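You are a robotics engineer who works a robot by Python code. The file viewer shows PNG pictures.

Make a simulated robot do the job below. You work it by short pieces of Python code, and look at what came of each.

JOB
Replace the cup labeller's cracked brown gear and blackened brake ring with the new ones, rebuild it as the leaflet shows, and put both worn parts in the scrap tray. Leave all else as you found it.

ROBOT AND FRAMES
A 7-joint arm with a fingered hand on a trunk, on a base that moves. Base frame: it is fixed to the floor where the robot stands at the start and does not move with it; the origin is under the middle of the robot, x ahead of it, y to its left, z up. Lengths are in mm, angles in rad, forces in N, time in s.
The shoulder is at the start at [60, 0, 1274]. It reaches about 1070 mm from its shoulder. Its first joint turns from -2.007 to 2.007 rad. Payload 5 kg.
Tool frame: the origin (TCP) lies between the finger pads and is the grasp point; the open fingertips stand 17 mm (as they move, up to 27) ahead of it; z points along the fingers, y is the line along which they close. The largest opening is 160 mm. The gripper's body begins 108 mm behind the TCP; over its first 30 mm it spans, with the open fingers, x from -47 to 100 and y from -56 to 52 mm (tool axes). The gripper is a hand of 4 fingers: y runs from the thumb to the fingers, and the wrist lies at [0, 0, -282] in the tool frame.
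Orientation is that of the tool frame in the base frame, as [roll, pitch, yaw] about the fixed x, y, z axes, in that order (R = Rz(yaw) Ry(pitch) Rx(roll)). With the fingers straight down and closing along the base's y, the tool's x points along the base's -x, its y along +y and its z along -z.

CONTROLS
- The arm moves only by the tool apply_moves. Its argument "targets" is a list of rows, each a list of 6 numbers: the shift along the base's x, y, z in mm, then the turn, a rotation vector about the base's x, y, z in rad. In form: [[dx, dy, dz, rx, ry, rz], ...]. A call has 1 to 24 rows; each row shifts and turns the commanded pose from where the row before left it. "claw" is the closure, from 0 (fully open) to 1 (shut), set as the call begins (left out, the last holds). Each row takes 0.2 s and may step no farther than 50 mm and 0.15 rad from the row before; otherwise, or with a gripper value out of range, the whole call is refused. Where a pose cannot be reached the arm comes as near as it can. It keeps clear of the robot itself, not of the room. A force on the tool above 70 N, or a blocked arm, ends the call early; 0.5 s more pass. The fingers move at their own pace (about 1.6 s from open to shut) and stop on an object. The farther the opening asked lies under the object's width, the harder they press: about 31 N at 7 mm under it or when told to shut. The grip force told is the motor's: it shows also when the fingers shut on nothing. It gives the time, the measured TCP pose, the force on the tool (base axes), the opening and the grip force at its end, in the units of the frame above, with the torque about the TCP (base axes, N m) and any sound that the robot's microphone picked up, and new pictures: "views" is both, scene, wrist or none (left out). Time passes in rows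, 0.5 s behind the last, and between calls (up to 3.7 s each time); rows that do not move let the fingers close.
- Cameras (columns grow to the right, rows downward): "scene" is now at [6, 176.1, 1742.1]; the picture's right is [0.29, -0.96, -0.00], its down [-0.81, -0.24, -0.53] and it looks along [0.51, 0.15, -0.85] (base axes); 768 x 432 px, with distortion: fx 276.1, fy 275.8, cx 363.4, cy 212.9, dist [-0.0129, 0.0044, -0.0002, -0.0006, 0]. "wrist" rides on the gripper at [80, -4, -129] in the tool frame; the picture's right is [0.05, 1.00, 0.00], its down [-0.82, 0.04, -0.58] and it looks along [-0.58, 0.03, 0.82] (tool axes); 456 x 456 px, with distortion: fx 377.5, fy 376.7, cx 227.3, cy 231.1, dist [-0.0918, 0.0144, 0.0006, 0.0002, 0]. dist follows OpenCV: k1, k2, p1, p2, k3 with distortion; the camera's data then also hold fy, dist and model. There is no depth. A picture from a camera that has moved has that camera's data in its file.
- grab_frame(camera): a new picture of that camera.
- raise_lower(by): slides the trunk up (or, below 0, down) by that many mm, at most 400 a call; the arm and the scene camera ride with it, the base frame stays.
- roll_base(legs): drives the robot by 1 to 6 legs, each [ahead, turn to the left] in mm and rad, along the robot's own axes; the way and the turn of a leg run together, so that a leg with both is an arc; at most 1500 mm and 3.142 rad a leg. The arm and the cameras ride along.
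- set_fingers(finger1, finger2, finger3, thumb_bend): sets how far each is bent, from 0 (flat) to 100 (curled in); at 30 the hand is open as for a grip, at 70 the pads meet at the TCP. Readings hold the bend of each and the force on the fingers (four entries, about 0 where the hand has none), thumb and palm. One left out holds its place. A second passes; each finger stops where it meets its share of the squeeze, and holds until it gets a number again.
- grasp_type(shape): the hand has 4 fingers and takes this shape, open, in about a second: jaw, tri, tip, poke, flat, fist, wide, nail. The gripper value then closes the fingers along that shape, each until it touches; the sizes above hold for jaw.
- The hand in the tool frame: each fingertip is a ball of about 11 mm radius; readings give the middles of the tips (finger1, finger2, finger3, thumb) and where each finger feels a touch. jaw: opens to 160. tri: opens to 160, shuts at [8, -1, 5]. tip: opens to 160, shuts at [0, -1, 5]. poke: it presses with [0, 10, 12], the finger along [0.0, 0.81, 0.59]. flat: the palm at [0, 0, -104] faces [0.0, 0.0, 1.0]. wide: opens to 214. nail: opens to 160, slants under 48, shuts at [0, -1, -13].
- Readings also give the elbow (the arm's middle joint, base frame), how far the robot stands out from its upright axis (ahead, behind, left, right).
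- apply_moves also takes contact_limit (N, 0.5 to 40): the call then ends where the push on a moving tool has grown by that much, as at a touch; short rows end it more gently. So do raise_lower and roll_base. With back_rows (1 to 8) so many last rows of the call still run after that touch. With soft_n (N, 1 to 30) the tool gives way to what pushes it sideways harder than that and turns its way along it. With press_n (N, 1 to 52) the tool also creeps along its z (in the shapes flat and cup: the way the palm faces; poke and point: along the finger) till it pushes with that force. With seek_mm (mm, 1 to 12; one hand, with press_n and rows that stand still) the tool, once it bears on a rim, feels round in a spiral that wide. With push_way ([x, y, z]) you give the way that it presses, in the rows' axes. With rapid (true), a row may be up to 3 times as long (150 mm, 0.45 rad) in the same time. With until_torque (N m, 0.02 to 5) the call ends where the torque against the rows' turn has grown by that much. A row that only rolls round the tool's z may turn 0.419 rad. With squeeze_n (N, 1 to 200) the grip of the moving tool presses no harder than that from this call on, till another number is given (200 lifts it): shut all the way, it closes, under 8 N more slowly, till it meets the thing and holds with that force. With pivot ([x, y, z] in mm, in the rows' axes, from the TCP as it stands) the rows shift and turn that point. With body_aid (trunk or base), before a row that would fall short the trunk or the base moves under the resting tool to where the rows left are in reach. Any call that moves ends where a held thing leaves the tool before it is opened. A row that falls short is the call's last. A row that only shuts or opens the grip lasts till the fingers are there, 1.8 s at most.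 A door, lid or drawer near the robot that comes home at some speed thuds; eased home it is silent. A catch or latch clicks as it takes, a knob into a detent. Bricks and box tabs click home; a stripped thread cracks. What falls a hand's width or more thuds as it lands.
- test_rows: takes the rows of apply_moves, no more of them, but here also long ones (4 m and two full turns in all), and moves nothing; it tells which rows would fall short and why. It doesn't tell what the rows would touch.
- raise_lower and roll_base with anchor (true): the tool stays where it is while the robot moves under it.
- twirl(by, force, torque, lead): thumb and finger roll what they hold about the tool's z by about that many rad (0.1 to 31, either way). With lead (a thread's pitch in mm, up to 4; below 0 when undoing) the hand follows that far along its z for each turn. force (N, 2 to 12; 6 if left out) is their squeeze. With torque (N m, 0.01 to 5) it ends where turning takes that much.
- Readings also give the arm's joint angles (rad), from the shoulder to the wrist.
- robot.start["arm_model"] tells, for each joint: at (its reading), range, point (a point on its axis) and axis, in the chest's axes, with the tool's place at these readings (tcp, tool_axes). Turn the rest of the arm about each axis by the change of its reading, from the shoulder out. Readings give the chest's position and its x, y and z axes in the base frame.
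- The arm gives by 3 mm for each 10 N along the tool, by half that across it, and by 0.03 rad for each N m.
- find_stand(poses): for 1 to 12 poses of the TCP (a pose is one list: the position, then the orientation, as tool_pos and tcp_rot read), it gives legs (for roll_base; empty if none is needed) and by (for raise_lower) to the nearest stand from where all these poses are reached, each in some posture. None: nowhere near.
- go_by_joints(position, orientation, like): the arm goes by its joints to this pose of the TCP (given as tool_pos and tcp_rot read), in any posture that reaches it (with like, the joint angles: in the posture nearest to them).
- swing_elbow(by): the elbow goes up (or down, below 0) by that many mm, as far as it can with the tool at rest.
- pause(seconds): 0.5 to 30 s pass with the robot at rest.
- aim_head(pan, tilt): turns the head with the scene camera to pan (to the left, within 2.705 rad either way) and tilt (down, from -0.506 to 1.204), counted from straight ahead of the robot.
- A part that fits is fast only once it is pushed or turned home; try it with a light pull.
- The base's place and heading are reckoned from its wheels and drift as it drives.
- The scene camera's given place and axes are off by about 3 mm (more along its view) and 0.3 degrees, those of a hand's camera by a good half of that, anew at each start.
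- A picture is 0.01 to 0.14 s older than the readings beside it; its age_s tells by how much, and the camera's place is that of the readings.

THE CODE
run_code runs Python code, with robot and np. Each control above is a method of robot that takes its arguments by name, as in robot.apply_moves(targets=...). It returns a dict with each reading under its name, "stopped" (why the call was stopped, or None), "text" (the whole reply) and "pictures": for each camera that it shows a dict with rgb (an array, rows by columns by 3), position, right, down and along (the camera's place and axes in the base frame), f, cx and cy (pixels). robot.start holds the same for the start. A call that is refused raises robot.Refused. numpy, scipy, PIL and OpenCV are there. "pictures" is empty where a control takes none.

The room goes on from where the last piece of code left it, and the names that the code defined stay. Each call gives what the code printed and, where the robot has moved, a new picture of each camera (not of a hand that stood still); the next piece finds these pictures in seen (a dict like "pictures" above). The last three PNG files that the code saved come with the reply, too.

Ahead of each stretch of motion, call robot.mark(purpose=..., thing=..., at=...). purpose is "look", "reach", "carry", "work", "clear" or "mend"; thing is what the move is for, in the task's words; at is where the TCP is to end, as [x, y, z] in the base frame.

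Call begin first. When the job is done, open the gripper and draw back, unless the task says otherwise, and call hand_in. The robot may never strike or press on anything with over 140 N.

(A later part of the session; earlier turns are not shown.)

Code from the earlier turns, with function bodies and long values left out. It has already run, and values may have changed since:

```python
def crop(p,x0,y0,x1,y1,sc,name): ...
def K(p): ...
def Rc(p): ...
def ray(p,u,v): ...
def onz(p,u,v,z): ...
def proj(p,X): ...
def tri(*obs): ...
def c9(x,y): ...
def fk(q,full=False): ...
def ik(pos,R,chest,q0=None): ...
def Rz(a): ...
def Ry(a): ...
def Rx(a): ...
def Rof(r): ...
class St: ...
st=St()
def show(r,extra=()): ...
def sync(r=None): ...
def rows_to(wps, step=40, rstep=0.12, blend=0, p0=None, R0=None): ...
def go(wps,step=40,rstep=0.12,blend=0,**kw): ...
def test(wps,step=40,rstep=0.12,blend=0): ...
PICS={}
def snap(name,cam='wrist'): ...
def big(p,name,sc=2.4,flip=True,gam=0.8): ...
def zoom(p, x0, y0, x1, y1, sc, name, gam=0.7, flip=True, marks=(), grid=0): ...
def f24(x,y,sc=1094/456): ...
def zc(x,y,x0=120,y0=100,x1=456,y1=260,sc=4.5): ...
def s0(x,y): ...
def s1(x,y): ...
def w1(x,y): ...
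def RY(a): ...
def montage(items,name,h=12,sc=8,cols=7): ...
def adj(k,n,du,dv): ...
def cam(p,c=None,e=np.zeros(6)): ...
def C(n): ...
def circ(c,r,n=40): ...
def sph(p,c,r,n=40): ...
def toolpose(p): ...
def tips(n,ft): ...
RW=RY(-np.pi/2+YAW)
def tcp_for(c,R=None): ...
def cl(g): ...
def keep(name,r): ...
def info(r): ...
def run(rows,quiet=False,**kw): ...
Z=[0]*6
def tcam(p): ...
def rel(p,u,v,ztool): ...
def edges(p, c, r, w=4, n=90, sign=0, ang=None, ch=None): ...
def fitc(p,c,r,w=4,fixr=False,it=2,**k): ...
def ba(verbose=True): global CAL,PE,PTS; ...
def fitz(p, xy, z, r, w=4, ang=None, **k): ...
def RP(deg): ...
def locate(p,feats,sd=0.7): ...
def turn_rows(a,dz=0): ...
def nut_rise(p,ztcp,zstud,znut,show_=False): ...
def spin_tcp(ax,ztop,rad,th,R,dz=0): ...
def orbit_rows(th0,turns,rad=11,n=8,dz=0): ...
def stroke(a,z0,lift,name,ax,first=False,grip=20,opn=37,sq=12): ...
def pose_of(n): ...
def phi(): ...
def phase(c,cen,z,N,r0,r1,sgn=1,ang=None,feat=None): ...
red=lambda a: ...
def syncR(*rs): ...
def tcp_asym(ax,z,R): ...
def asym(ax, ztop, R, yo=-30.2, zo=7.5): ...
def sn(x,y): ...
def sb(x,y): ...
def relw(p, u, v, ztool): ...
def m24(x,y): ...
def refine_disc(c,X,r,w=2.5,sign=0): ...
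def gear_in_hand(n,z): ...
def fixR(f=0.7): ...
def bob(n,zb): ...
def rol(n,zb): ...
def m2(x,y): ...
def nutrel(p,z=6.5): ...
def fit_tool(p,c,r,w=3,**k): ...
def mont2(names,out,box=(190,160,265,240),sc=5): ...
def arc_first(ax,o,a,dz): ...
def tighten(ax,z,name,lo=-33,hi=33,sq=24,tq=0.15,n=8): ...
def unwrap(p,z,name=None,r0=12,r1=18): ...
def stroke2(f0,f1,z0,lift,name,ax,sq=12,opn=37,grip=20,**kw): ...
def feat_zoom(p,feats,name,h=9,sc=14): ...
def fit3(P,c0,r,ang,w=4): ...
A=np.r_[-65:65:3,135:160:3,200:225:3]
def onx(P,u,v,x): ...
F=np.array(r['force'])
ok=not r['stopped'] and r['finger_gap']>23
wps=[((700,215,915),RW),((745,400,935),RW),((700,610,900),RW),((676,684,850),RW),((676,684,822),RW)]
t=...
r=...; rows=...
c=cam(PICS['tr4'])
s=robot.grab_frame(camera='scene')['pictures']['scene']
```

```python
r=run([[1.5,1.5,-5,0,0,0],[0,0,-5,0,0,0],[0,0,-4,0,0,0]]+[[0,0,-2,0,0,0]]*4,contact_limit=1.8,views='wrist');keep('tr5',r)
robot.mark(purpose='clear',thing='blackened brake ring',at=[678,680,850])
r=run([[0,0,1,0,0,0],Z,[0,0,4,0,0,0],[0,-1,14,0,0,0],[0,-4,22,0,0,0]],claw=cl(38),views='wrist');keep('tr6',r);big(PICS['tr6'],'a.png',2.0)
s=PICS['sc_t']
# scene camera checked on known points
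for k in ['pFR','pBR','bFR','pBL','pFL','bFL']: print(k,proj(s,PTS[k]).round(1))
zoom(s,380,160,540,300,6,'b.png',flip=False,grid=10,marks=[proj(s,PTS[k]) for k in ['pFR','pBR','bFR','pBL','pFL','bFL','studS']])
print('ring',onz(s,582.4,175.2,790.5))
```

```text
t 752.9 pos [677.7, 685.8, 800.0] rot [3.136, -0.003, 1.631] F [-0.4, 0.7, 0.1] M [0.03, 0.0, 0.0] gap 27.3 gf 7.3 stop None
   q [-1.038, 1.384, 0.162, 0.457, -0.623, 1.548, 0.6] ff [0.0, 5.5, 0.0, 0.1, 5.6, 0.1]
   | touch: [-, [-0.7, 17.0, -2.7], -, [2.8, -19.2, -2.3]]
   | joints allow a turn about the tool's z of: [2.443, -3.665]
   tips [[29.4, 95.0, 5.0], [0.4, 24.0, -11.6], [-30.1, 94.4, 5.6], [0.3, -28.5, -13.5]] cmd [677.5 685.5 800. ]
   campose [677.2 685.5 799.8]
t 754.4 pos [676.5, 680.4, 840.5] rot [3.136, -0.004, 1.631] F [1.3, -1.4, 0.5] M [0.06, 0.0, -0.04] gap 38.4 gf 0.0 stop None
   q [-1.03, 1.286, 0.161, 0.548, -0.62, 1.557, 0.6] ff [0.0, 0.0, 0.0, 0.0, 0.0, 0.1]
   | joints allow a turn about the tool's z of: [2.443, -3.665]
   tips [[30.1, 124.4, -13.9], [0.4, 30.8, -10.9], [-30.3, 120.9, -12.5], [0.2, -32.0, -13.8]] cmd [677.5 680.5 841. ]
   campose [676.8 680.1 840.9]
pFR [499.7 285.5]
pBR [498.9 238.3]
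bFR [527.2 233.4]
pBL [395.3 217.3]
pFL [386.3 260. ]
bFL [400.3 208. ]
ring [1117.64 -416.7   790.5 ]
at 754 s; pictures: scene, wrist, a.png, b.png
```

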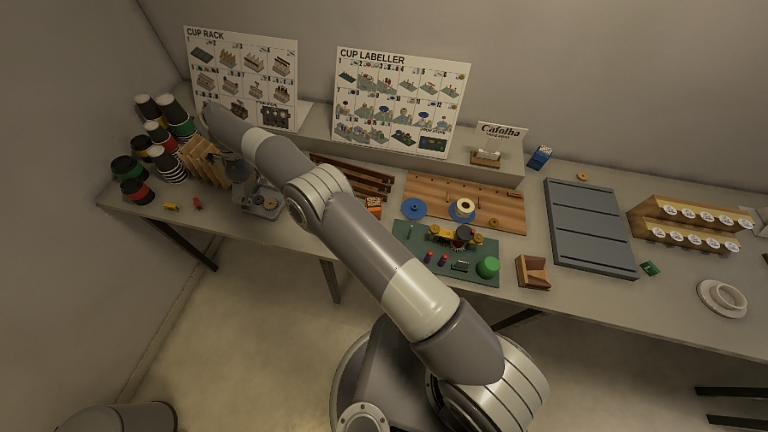

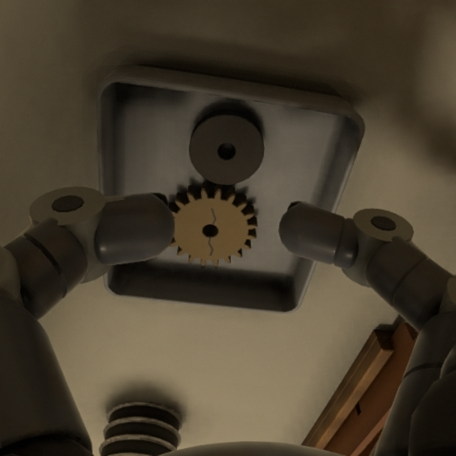

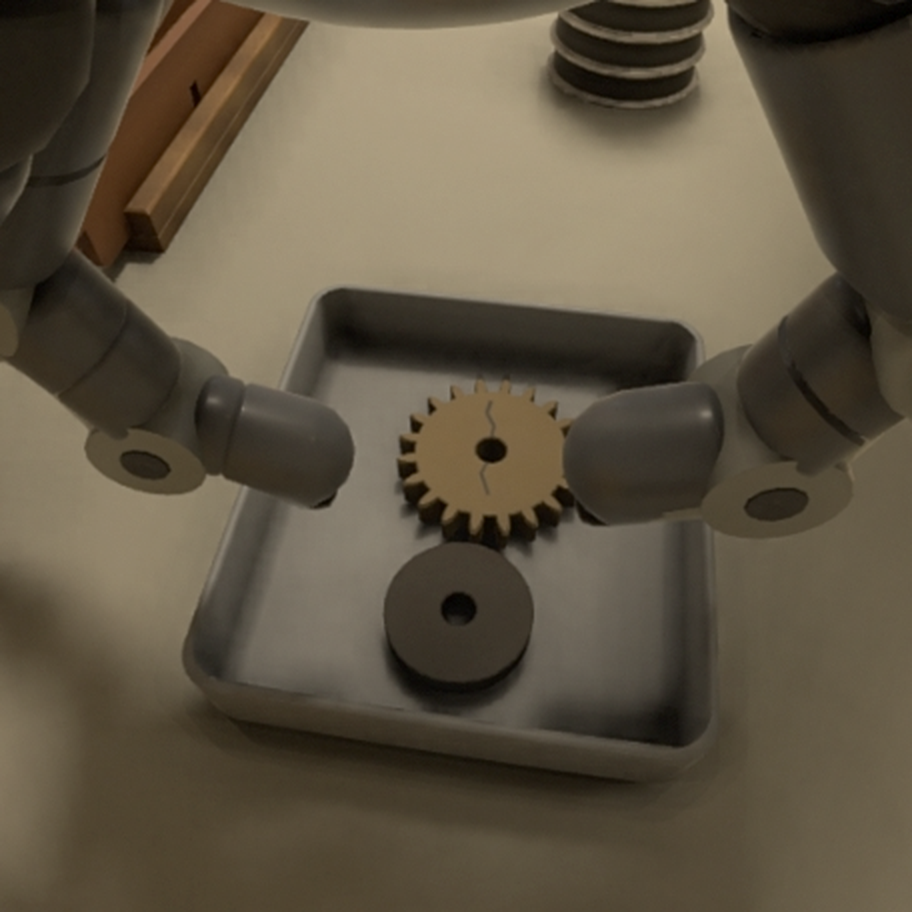

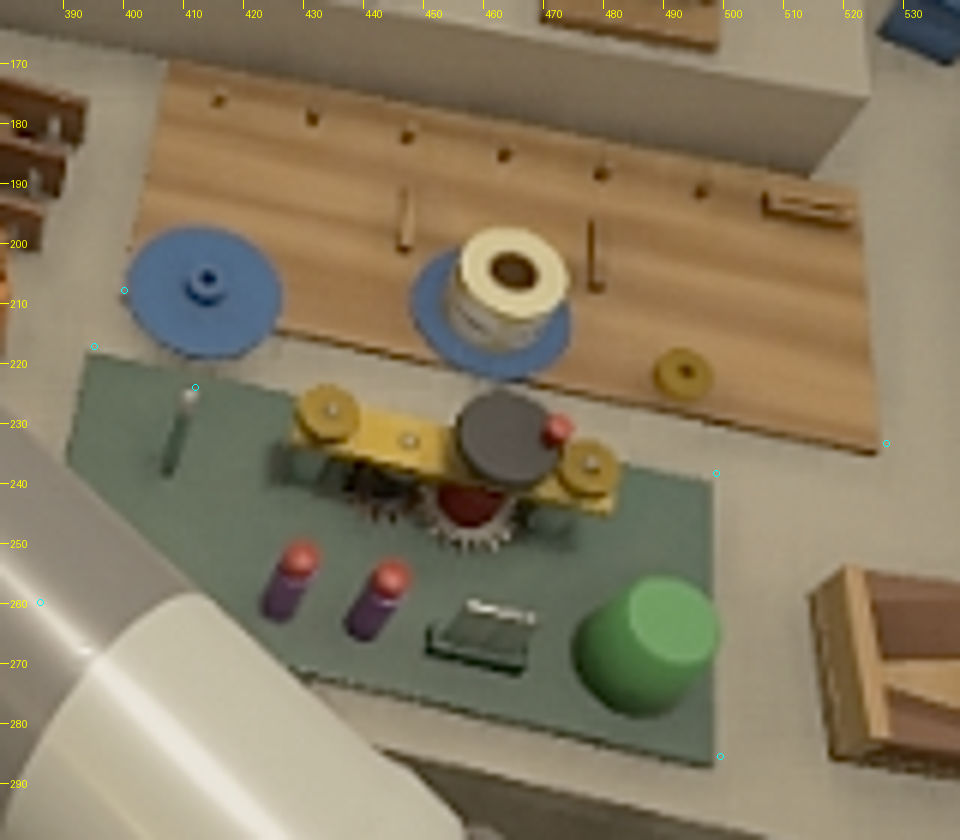

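```python
def sc(u,v,z): return onz(s,u+1.2,v-1.3,z).round(0)
print('ring',sc(582.4,175.2,790.5))
print('rack foot',sc(543,181,782),sc(553.7,263.7,782),sc(632.5,280.3,782))
for z in (796,800,804): print('rack top',z,sc(546,177,z),sc(613,188.5,z),sc(558,261.5,z),sc(638.5,277.5,z))
print('blue foot',sc(526,165.3,782),sc(537,170.3,782))
for z in (850,870): print('blue top',z,sc(539.5,144.5,z),sc(552,149.5,z),sc(549,155,z),sc(537,150.5,z))
print('wall',sc(525,152.7,782),sc(600,165.3,782),sc(655,174.5,782))
print('holder',sc(625.5,212,782),sc(632.5,236,782),sc(654,194,860))
print('shelf',sc(524,176,850),sc(514,188,788))
zoom(s,515,135,565,180,18,'a.png',flip=False,grid=5)
zoom(s,300,280,600,432,5,'b.png',flip=False,grid=20)
print(robot.find_stand(poses=[[1124,-421,783,np.pi,0,np.pi*0.75],[1124,-421,880,np.pi,0,np.pi*0.75],[680,154,795,np.pi,0,1.62],[680,154,925,np.pi,0,1.62],[835,-2,824,np.pi,0,2.3]])['text'])
```

```text
ring [1126. -422.  790.]
rack foot [1062. -283.  782.] [ 727. -299.  782.] [ 738. -524.  782.]
rack top 796 [1071. -286.  796.] [1085. -517.  796.] [ 730. -304.  796.] [ 744. -531.  796.]
rack top 800 [1067. -284.  800.] [1081. -513.  800.] [ 728. -302.  800.] [ 742. -527.  800.]
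rack top 804 [1063. -282.  804.] [1076. -510.  804.] [ 725. -299.  804.] [ 739. -524.  804.]
blue foot [1125. -223.  782.] [1111. -263.  782.]
blue top 850 [1174. -240.  850.] [1160. -283.  850.] [1127. -271.  850.] [1139. -230.  850.]
blue top 870 [1149. -228.  870.] [1135. -271.  870.] [1104. -259.  870.] [1114. -218.  870.]
wall [1194. -221.  782.] [1209. -500.  782.] [1219. -695.  782.]
holder [1000. -553.  782.] [ 904. -556.  782.] [1031. -586.  860.]
shelf [ 998. -182.  850.] [ 992. -176.  788.]
legs: None
by: None
at 754 s; pictures: scene, wrist, a.png, b.png
```

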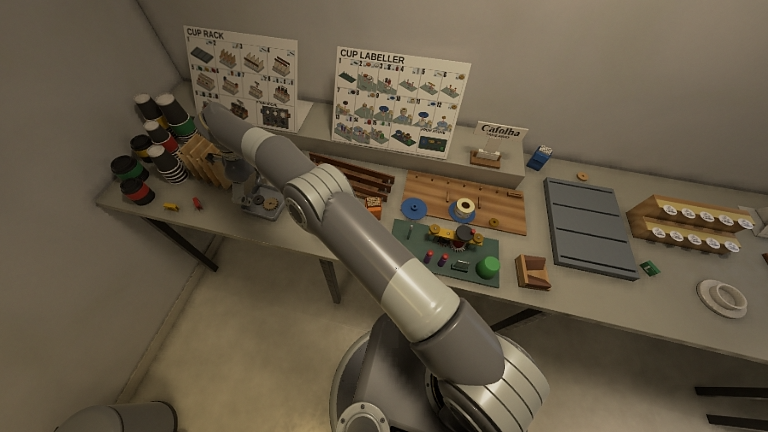

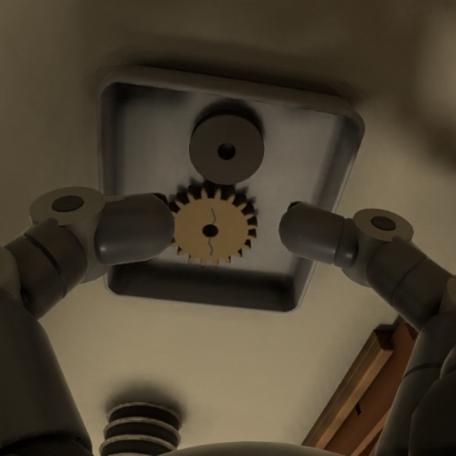

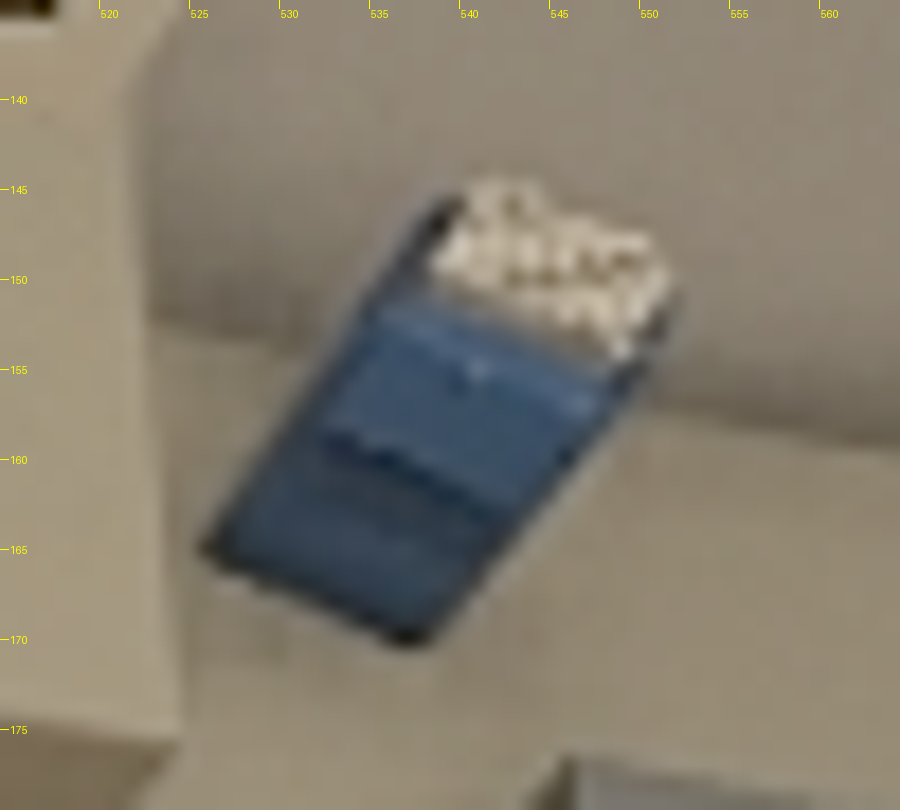

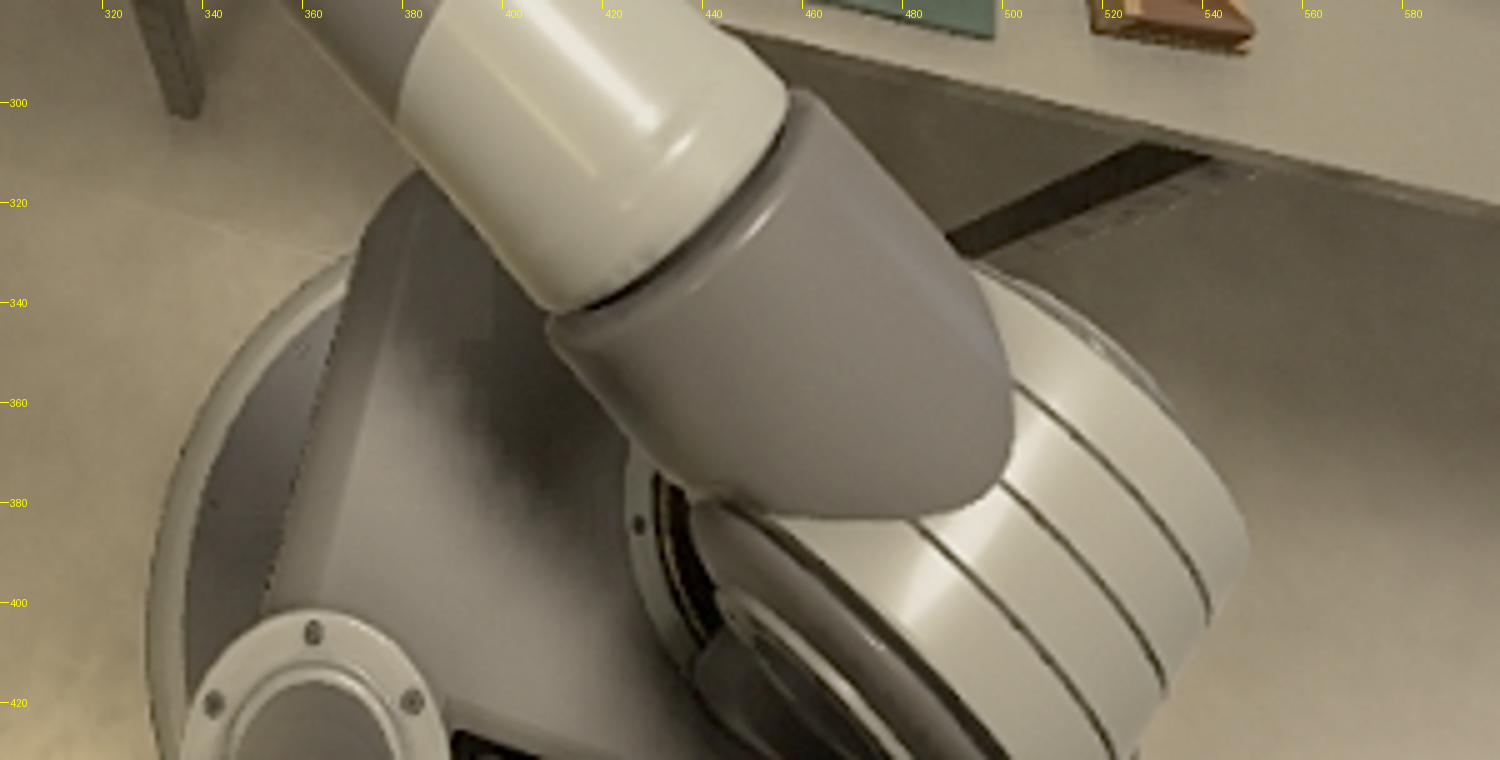

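```python
print('table edge',[sc(u,v,782) for u,v in [(445,284.5),(530,304),(598,320),(300,252)]])
print('leg foot L',sc(336,303,0))
for z in (0,100,200,300,400):
    P=np.array([onz(s,u,v,z) for u,v in [(369,331),(345,351),(334,375),(329,405),(331,430),(497,332),(520,347),(533,359),(527,430)]])[:,:2]
    print(z,np.linalg.norm(P-[245,3],axis=1).round(0),np.degrees(np.arctan2(P[:,1]-3,P[:,0]-245)).round(0))
for z in (700,800,900,1000): print('carriage',z,[ (onz(s,u,v,z)[:2]-[245,3]).round(0) for u,v in [(383,314),(372,326),(352,400),(400,307),(470,325)]])
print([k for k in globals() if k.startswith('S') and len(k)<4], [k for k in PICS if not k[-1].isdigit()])
st0=robot.start['pictures']['scene'];big(st0,'a.png',1.8,flip=False);print(robot.start['text'][:1500])
```

```text
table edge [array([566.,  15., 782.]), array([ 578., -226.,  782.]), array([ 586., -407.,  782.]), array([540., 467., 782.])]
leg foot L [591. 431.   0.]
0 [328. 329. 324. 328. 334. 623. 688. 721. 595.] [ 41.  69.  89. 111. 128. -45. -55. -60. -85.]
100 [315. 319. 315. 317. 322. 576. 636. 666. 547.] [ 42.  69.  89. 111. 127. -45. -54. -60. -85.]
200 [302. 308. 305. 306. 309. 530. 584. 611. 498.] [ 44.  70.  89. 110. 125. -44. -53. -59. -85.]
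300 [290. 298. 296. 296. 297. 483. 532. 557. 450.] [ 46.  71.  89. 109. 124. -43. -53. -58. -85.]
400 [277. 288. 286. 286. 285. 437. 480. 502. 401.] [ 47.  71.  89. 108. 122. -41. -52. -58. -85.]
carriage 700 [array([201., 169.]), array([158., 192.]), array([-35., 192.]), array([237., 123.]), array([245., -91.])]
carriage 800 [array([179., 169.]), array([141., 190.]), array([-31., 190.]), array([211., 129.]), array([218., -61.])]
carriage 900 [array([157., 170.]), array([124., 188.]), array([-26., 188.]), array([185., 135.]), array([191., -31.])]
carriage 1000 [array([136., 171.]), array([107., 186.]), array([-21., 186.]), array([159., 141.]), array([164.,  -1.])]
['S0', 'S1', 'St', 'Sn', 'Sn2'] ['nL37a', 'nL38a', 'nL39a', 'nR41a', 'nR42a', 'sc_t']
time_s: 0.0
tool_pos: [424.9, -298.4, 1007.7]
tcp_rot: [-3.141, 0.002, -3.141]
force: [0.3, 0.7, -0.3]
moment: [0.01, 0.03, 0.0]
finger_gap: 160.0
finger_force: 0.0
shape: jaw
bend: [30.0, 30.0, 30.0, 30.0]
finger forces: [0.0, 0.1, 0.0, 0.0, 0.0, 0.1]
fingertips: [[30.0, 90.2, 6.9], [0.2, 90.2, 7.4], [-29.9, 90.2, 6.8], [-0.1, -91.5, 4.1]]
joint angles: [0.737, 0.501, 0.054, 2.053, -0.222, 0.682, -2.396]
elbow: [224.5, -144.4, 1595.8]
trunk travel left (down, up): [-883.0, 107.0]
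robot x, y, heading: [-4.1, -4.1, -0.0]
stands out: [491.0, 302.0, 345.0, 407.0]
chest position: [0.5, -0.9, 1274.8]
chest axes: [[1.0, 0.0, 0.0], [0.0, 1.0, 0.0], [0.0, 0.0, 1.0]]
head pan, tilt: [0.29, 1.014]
at 754 s; pictures: a.png
```

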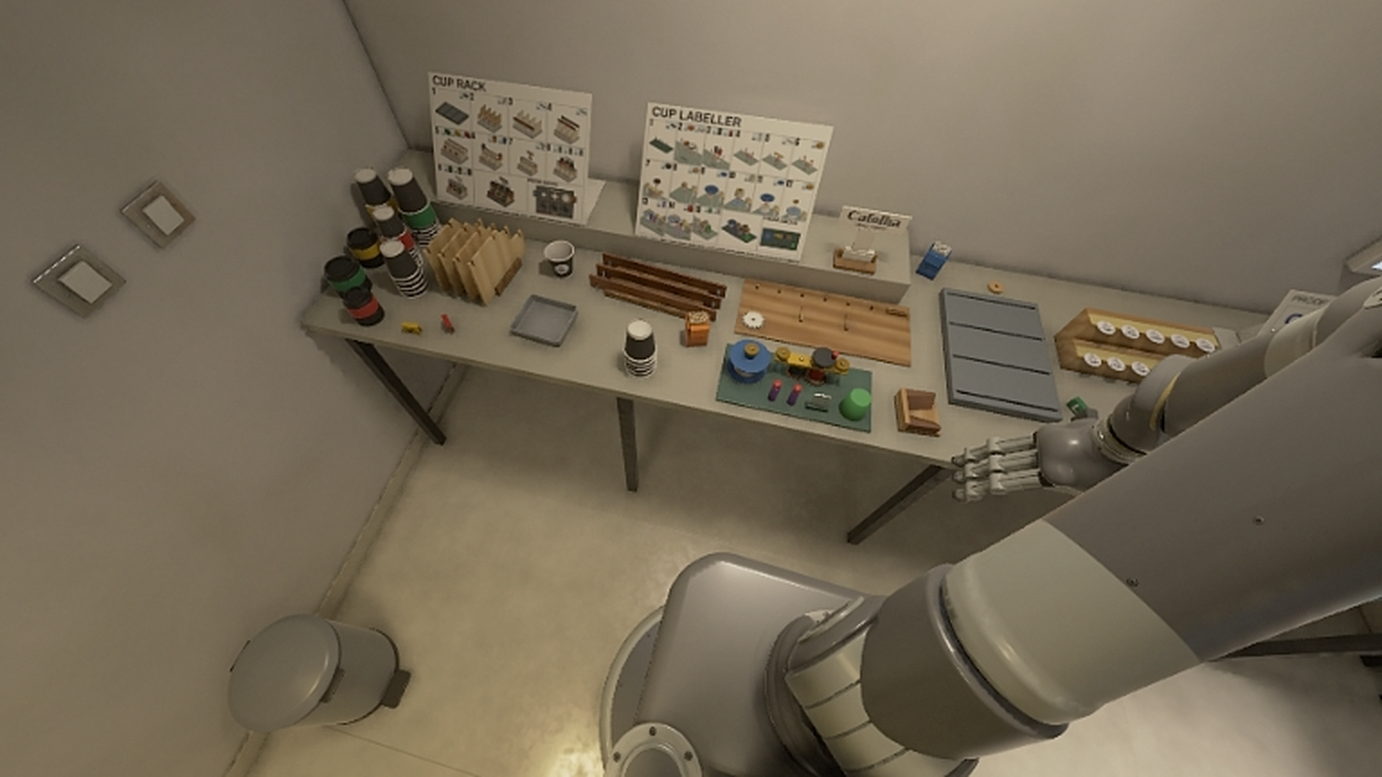

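```python
print(st.r['stands out'])
st.p=np.array([676.9,680.3,840.8]);fixR()
R90=RP(88)@Rx(-0.005)
wps=[((690,640,945),RP(5)),((770,300,965),RP(30)),((860,-130,950),RP(70)),((940,-422,890),R90)]
rows,pe,Re=rows_to(wps,50,0.14,90);print(len(rows))
rows2,_,_=rows_to(wps+[((940,-422,782),R90)],62,0.2,90);print(len(rows2),robot.test_rows(targets=rows2)['text'][:400])
```

```text
[569.0, 302.0, 786.0, 345.0]
R err [0.0032, -0.005, 0.0072]
25
22 every row is in reach
fingertips at the last pose, as now bent (base frame): [[909.0, -299.0, 797.0], [940.0, -392.0, 793.0], [969.0, -300.0, 795.0], [942.0, -454.0, 796.0]]
at 754 s; pictures: scene, wrist
```

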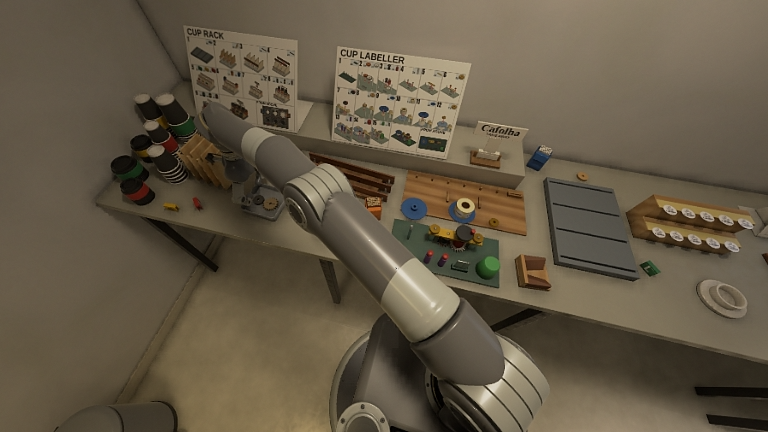

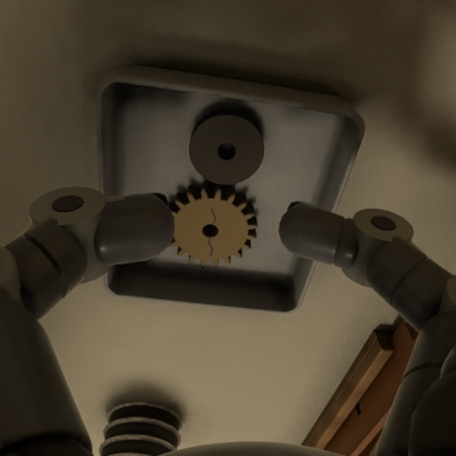

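```python
robot.mark(purpose='reach',thing='new brake ring',at=[1126,-422,783])
wps=[((692,620,930),RP(5)),((770,300,945),RP(30)),((860,-130,935),RP(70)),((940,-422,890),R90)]
rows,pe,Re=rows_to(wps,49.9,0.14,110);print(len(rows),max(np.linalg.norm(w[:3]) for w in rows))
r=run(rows,claw=cl(46),views='wrist');keep('nb0',r);big(PICS['nb0'],'a.png',2.0);syncR(r)
```

```text
25 48.88675495413773
t 760.5 pos [942.3, -421.2, 891.1] rot [3.134, 0.0, -3.13] F [0.0, -0.1, 0.4] M [0.01, -0.02, -0.02] gap 47.7 gf 0.0 stop None
   q [0.675, 1.185, 0.276, 0.637, -0.735, 1.607, -2.573] ff [0.1, 0.0, 0.1, 0.0, 0.0, 0.0]
   | joints allow a turn about the tool's z of: [5.934, -0.524]
   tips [[30.7, 124.2, -14.7], [-0.4, 34.1, -11.5], [-30.3, 123.5, -11.7], [0.1, -36.2, -14.0]] cmd [ 940. -422.  890.]
   campose [ 940.6 -421.9  890.4]
R err [0.0021, -0.0009, -0.0043]
at 760 s; pictures: scene, wrist, a.png
```

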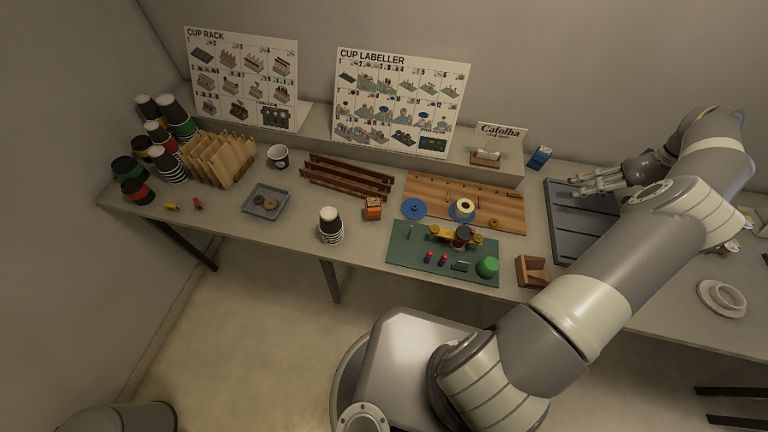

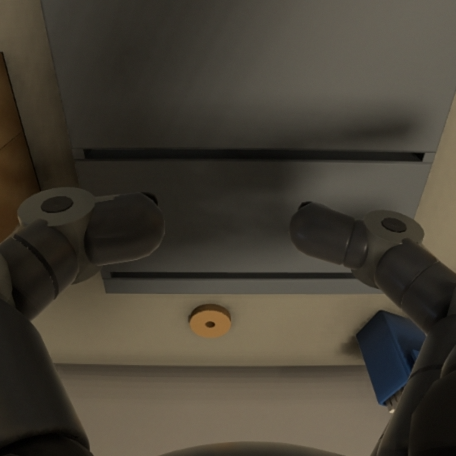

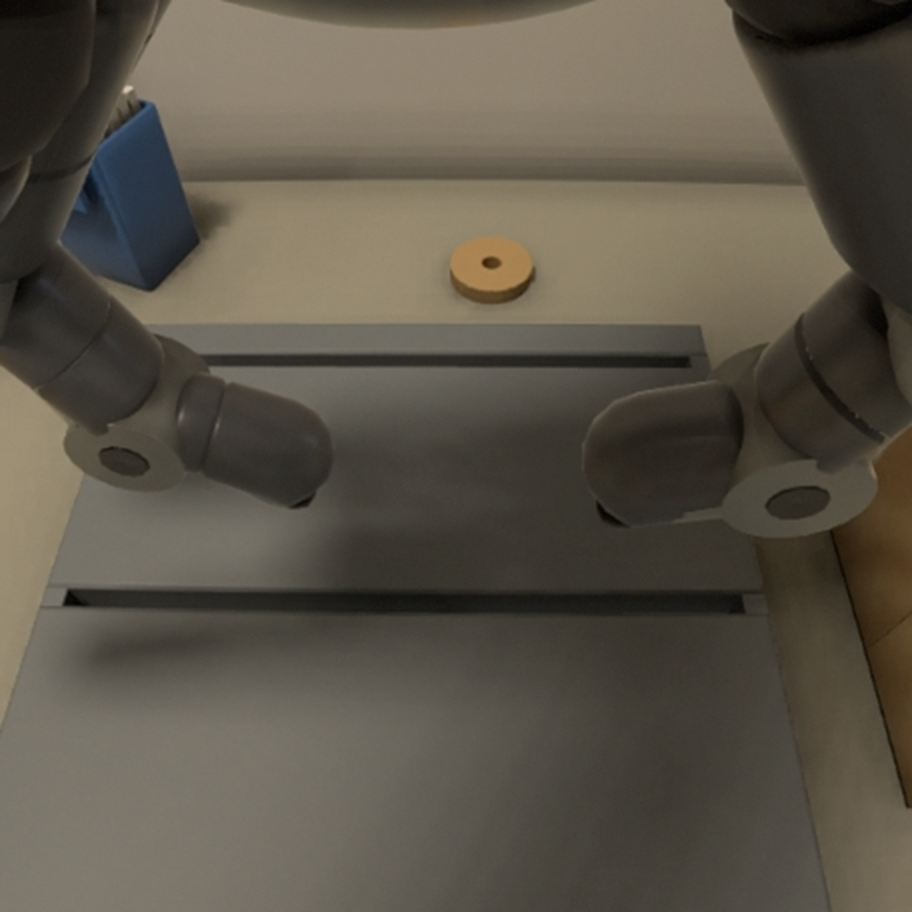

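```python
c=cam(PICS['nb0'])
print('ring',onz(c,*m2(491.5,262),790.5),fitc(c,onz(c,*m2(491.5,262),790.5),19,2.5))
print(tri((c,*m2(491.5,262)),(s,582.4+1.2,175.2-1.3)))
print('box foot',onz(c,*m2(149,290),782),onz(c,*m2(199,241),782))
X=onz(c,*m2(199,241),782)
for z in (850,860,870): print('box top',onz(c,*m2(154,103),z))
print('wall',onz(c,*m2(200,182),782),onz(c,*m2(500,180),782),onz(c,*m2(800,186),782))
for z in (800,804): print('rack',onz(c,*m2(150,324),z),onz(c,*m2(700,325),z))
print('holder',onz(c,*m2(833,535),782),onz(c,*m2(907,806),782))
```

```text
ring [1127.27 -424.83  790.5 ] (array([1126.48, -424.84,  790.5 ]), np.float64(18.68), 0.22, 90)
(array([1130.4, -424.8,  787.1]), [0.6, 0.6])
box foot [1110.68 -266.33  782.  ] [1146.32 -280.7   782.  ]
box top [1155.69 -276.59  850.  ]
box top [1138.24 -285.48  860.  ]
box top [1120.78 -294.37  870.  ]
wall [1194.68 -267.68  782.  ] [1202.54 -426.98  782.  ] [1210.05 -586.55  782.  ]
rack [1071.47 -285.4   800.  ] [1083.18 -511.27  800.  ]
rack [1067.61 -287.98  804.  ] [1079.11 -509.73  804.  ]
holder [ 997.67 -554.15  782.  ] [ 904.66 -558.08  782.  ]
at 760 s; pictures: none, as the robot has not moved
```

```python
b0=np.array(st.r['robot x, y, heading']);m0=st.m.copy()
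r=robot.roll_base(legs=[[185,0]]);st.r=r;show(r);print(r['robot x, y, heading'],r['chest position'])
p=snap('nb1');big(p,'a.png',2.0);print(toolpose(p)[0])
```

```text
t 762.2 pos [1128.2, -421.2, 891.5] rot [3.139, -0.003, -3.127] F [-0.4, 0.1, -0.4] M [0.03, 0.04, 0.02] gap 47.7 gf 0.0 stop None
   q [0.675, 1.183, 0.276, 0.639, -0.735, 1.606, -2.571] ff [0.0, 0.0, 0.0, 0.0, 0.0, 0.1]
[433.1, 2.3, -0.004] [434.3, 0.7, 1113.6]
[1128.6  -420.65  889.84]
at 762 s; pictures: scene, wrist, a.png
```

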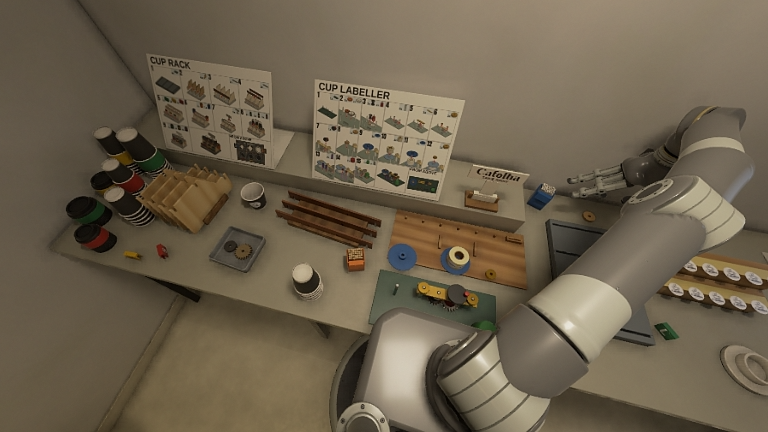

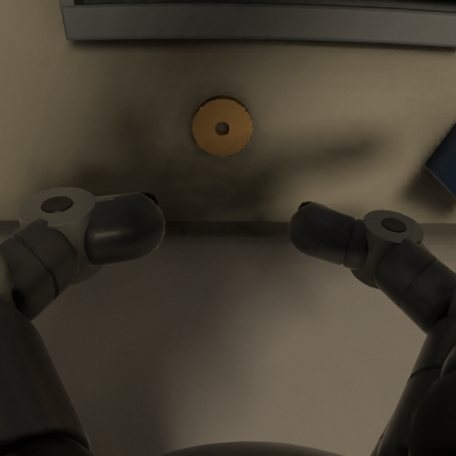

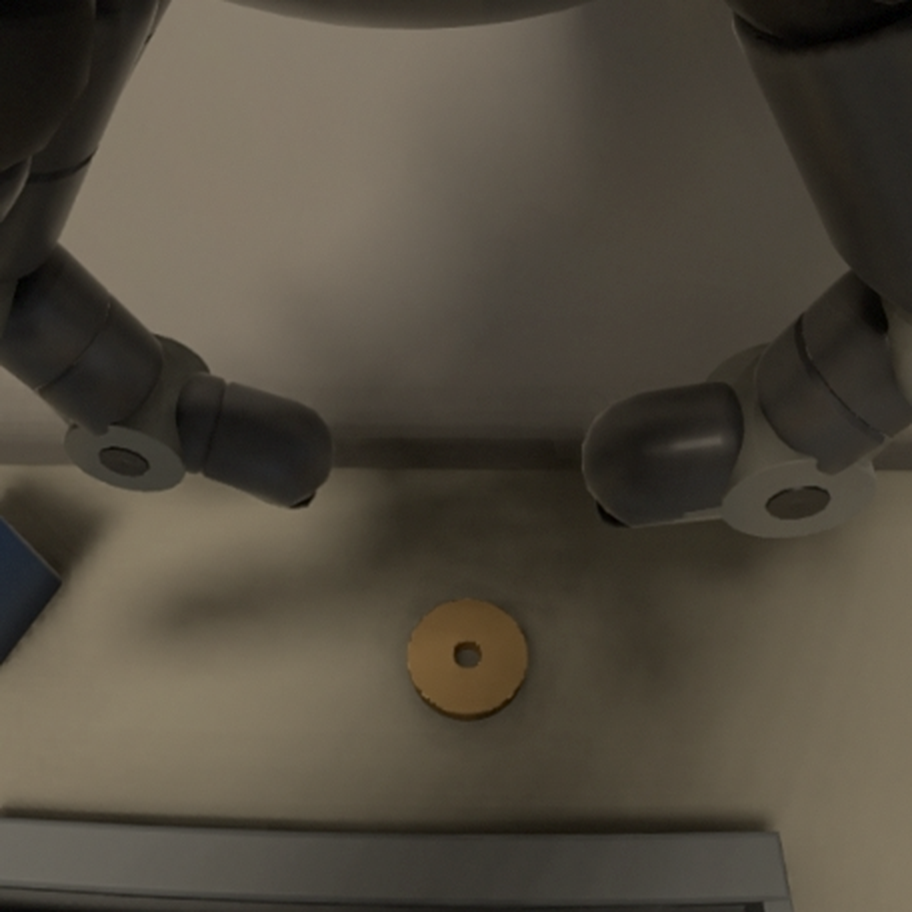

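```python
c=cam(p);st.p=np.array([1128.4,-421.0,890.6]);fixR(0.8)
X=onz(c,*m2(467.5,654),790.5);o=fitc(c,X,19,3,ang=np.r_[-110:110:3]);print(X,o)
print('box corner',onz(c,*m2(62,582),782),'rack',onz(c,*m2(0,817),802),onz(c,*m2(779,832),802),'wall',onz(c,*m2(450,468),782))
tg=o[0][:2]+(R90@np.array([0,1.3,0]))[:2];print(tg)
r=go([((tg[0],tg[1],860),R90),((tg[0],tg[1],806),R90)],step=20,blend=10,views='wrist');keep('nb2',r)
p=snap('nb3');big(p,'a.png',2.0);syncR(r)
print(fit3(p,(0,-1.3,15.5),19,A,w=4.5))
```

```text
R err [-0.0025, 0.003, -0.002]
[1131.04 -422.78  790.5 ] (array([1130.74, -422.8 ,  790.5 ]), np.float64(18.7), 0.16, 74)
box corner [1149.71 -279.1   782.  ] rack [1070.27 -298.    802.  ] [1081.32 -508.74  802.  ] wall [1206.39 -412.02  782.  ]
[1130.71 -421.5 ]
t 763.8 pos [1130.6, -422.3, 805.0] rot [3.137, -0.001, -3.129] F [0.8, 0.8, -0.3] M [-0.01, -0.04, 0.03] gap 47.7 gf 0.0 stop None
   q [0.674, 1.3, 0.279, 0.63, -0.705, 1.47, -2.512] ff [0.1, 0.1, 0.1, 0.0, 0.0, 0.0]
   | joints allow a turn about the tool's z of: [5.76, -0.524]
   tips [[30.7, 124.2, -14.7], [-0.4, 34.1, -11.5], [-30.3, 123.5, -11.7], [0.1, -36.2, -14.0]] cmd [1130.7 -421.5  806. ]
   campose [1129.2 -422.8  806.1]
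R err [-0.0008, 0.0008, -0.0048]
(array([-2.22, -1.23, 18.12]), np.float64(0.2), 61)
at 764 s; pictures: scene, wrist, a.png
```

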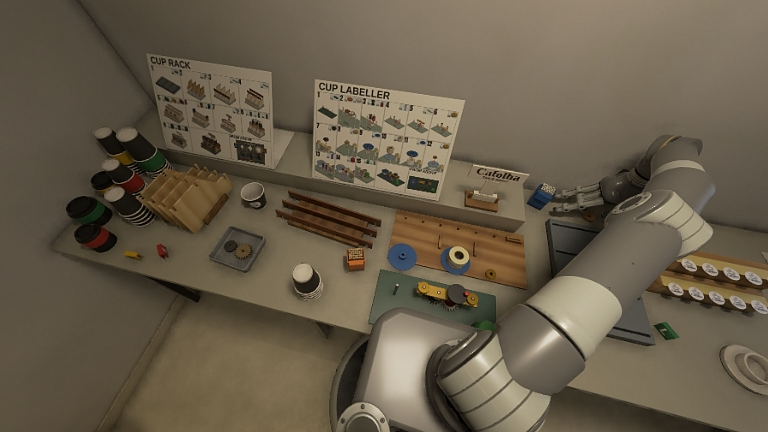

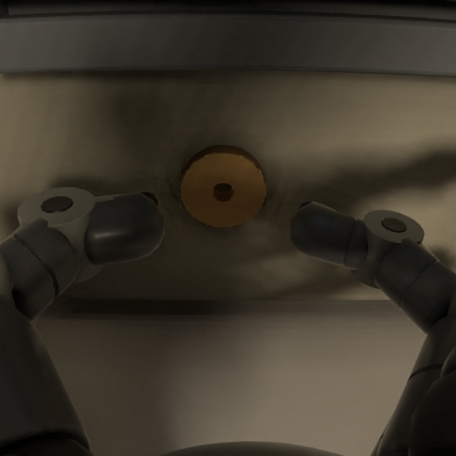

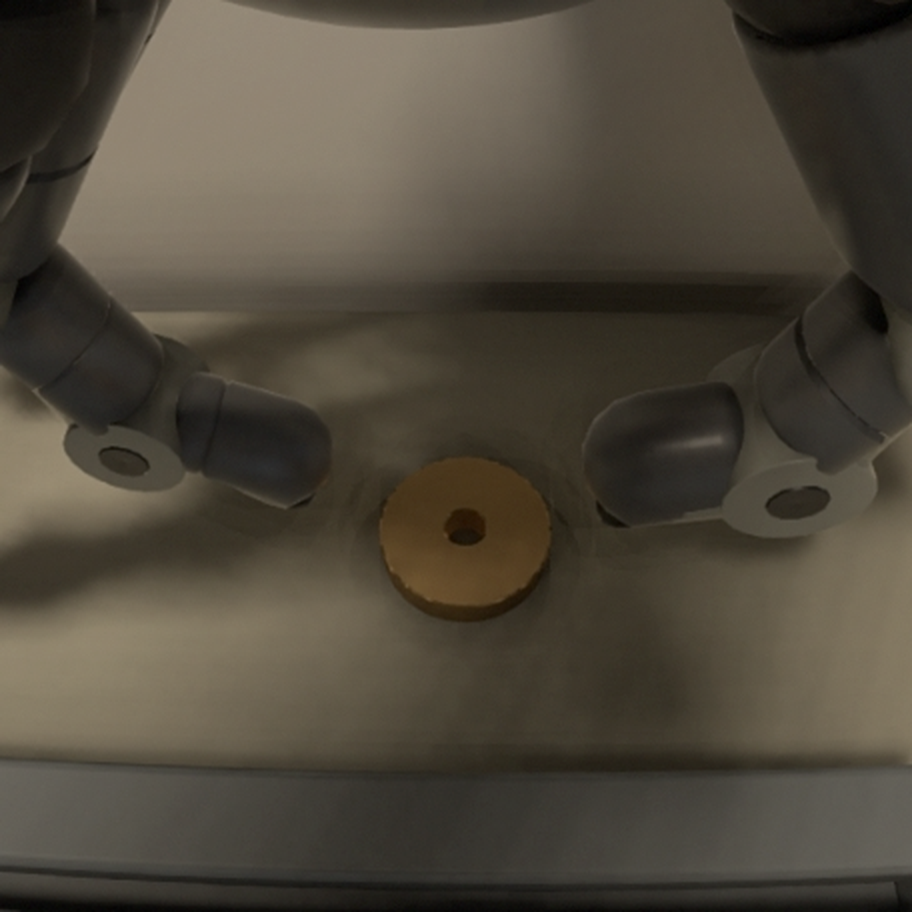

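```python
rows=[[1.3,0,-5,0,0,0.003],[0,0,-5,0,0,0],[0,0,-5,0,0,0],[0,0,-3,0,0,0]]+[[0,0,-1.2,0,0,0]]*10
r=run(rows,contact_limit=3,claw=cl(43),views='wrist');keep('nb4',r);big(PICS['nb4'],'a.png',2.0)
print(fit3(PICS['nb4'],(0,-1.3,-8.5),19,A,w=4.5))
```

```text
t 767.2 pos [1131.7, -421.7, 778.4] rot [3.137, -0.001, -3.129] F [-0.4, -0.2, 1.2] M [0.06, -0.03, -0.01] gap 42.4 gf 0.0 stop stopped in row 14: the force on the tool changed by as much as was asked; the commanded pose now lies on the row's line, as far along as the tool got
   q [0.668, 1.351, 0.278, 0.599, -0.7, 1.445, -2.505] ff [0.0, 1.0, 0.0, 0.1, 0.2, 0.0]
   | touch: [-, [-1.1, 26.1, -0.2], -, -]
   | joints allow a turn about the tool's z of: [5.76, -0.524]
   | stopped in row 14: the force on the tool changed by as much as was asked; the commanded pose now lies on the row's line, as far along as the tool got
   tips [[30.7, 124.2, -14.7], [0.3, 32.4, -12.6], [-30.5, 124.9, -15.1], [0.2, -35.0, -13.4]] cmd [1132.  -421.5  778.8]
   campose [1131.3 -421.2  779.3]
(array([-0.54, -1.29, -9.01]), np.float64(0.11), 60)
at 767 s; pictures: scene, wrist, a.png
```

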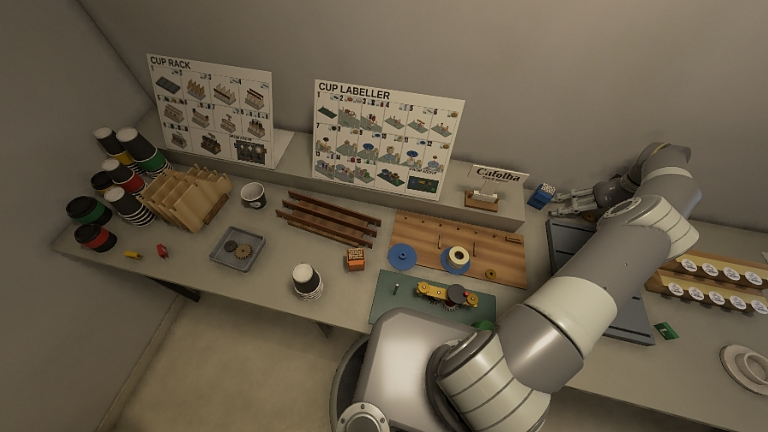

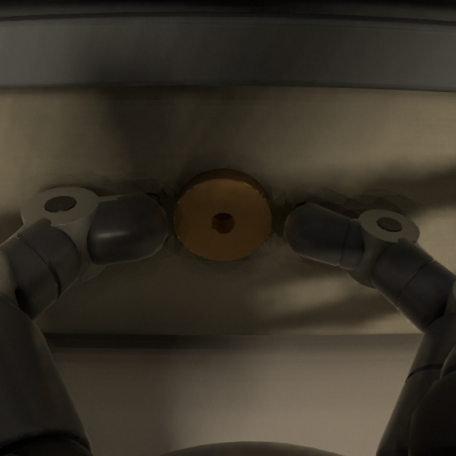

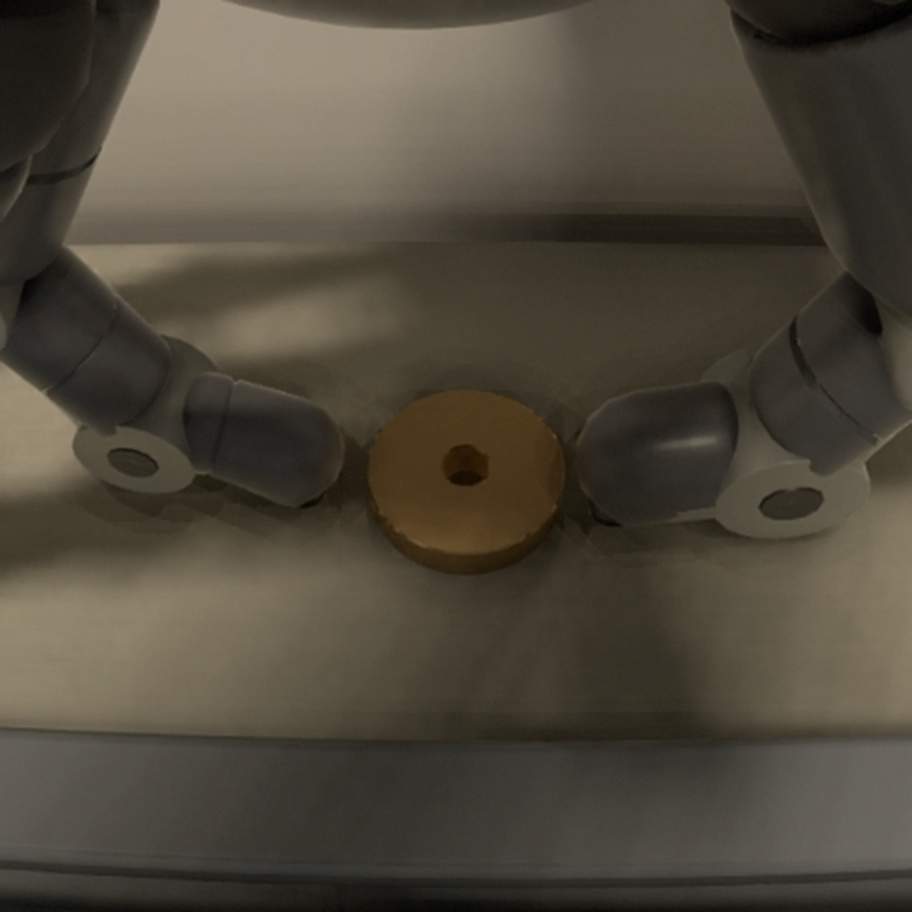

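```python
r=run([[0.2,0,-0.5,0,0,0]],quiet=True)
r=run([Z],claw=1,squeeze_n=5,views='wrist');keep('nb5',r)
robot.mark(purpose='carry',thing='new brake ring',at=[680,154,800])
r=run([[0,0,2,0,0,0],[0,0,2,0,0,0],[0,0,2.5,0,0,0],[0,0,4,0,0,0],[0,0,6,0,0,0],[0,0,5,0,0,0]],squeeze_n=6,views='wrist');keep('nb6',r);big(PICS['nb6'],'b.png',2.0)
print(fit3(PICS['nb5'],(0,-1,-9),19,A,w=3.5),fit3(PICS['nb6'],(0,-1,-3),19,A,w=4.5))
```

```text
t 768.9 pos [1131.8, -421.8, 777.9] rot [3.137, -0.001, -3.129] F [1.1, -0.7, 1.8] M [-0.04, -0.01, 0.05] gap 34.0 gf 5.0 stop None
   q [0.668, 1.351, 0.278, 0.599, -0.7, 1.443, -2.503] ff [0.2, 1.9, 0.1, 0.0, 2.7, 0.0]
   | mean force: [-0.12, 0.28, 1.87]
   | touch: [-, [-0.3, 18.1, -11.2], -, [1.2, -23.1, -8.3]]
   | joints allow a turn about the tool's z of: [5.76, -0.524]
   tips [[30.1, 121.7, -11.5], [-0.4, 26.3, -11.9], [-29.8, 121.9, -11.8], [-0.2, -29.9, -13.8]] cmd [1132.2 -421.5  778.3]
   campose [1131.7 -421.8  778.1]
t 770.5 pos [1130.8, -420.8, 799.3] rot [3.137, -0.001, -3.129] F [0.8, 0.2, 0.0] M [-0.02, 0.0, -0.03] gap 28.5 gf 5.8 stop None
   q [0.67, 1.311, 0.274, 0.623, -0.7, 1.463, -2.51] ff [0.0, 5.1, 0.0, 0.0, 5.1, 0.0]
   | touch: [-, [-2.4, 17.4, -1.9], -, [3.8, -19.2, -3.4]]
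   | joints allow a turn about the tool's z of: [5.76, -0.524]
   tips [[29.4, 95.3, 4.7], [0.3, 23.9, -12.2], [-29.8, 94.6, 3.5], [-0.2, -27.7, -14.5]] cmd [1132.2 -421.5  799.8]
   campose [1130.  -421.7  799.1]
(array([-0.47, -0.19, -9.51]), np.float64(0.09), 55) (array([-1.26, -0.56, -2.31]), np.float64(0.16), 53)
at 770 s; pictures: scene, wrist, b.png
```

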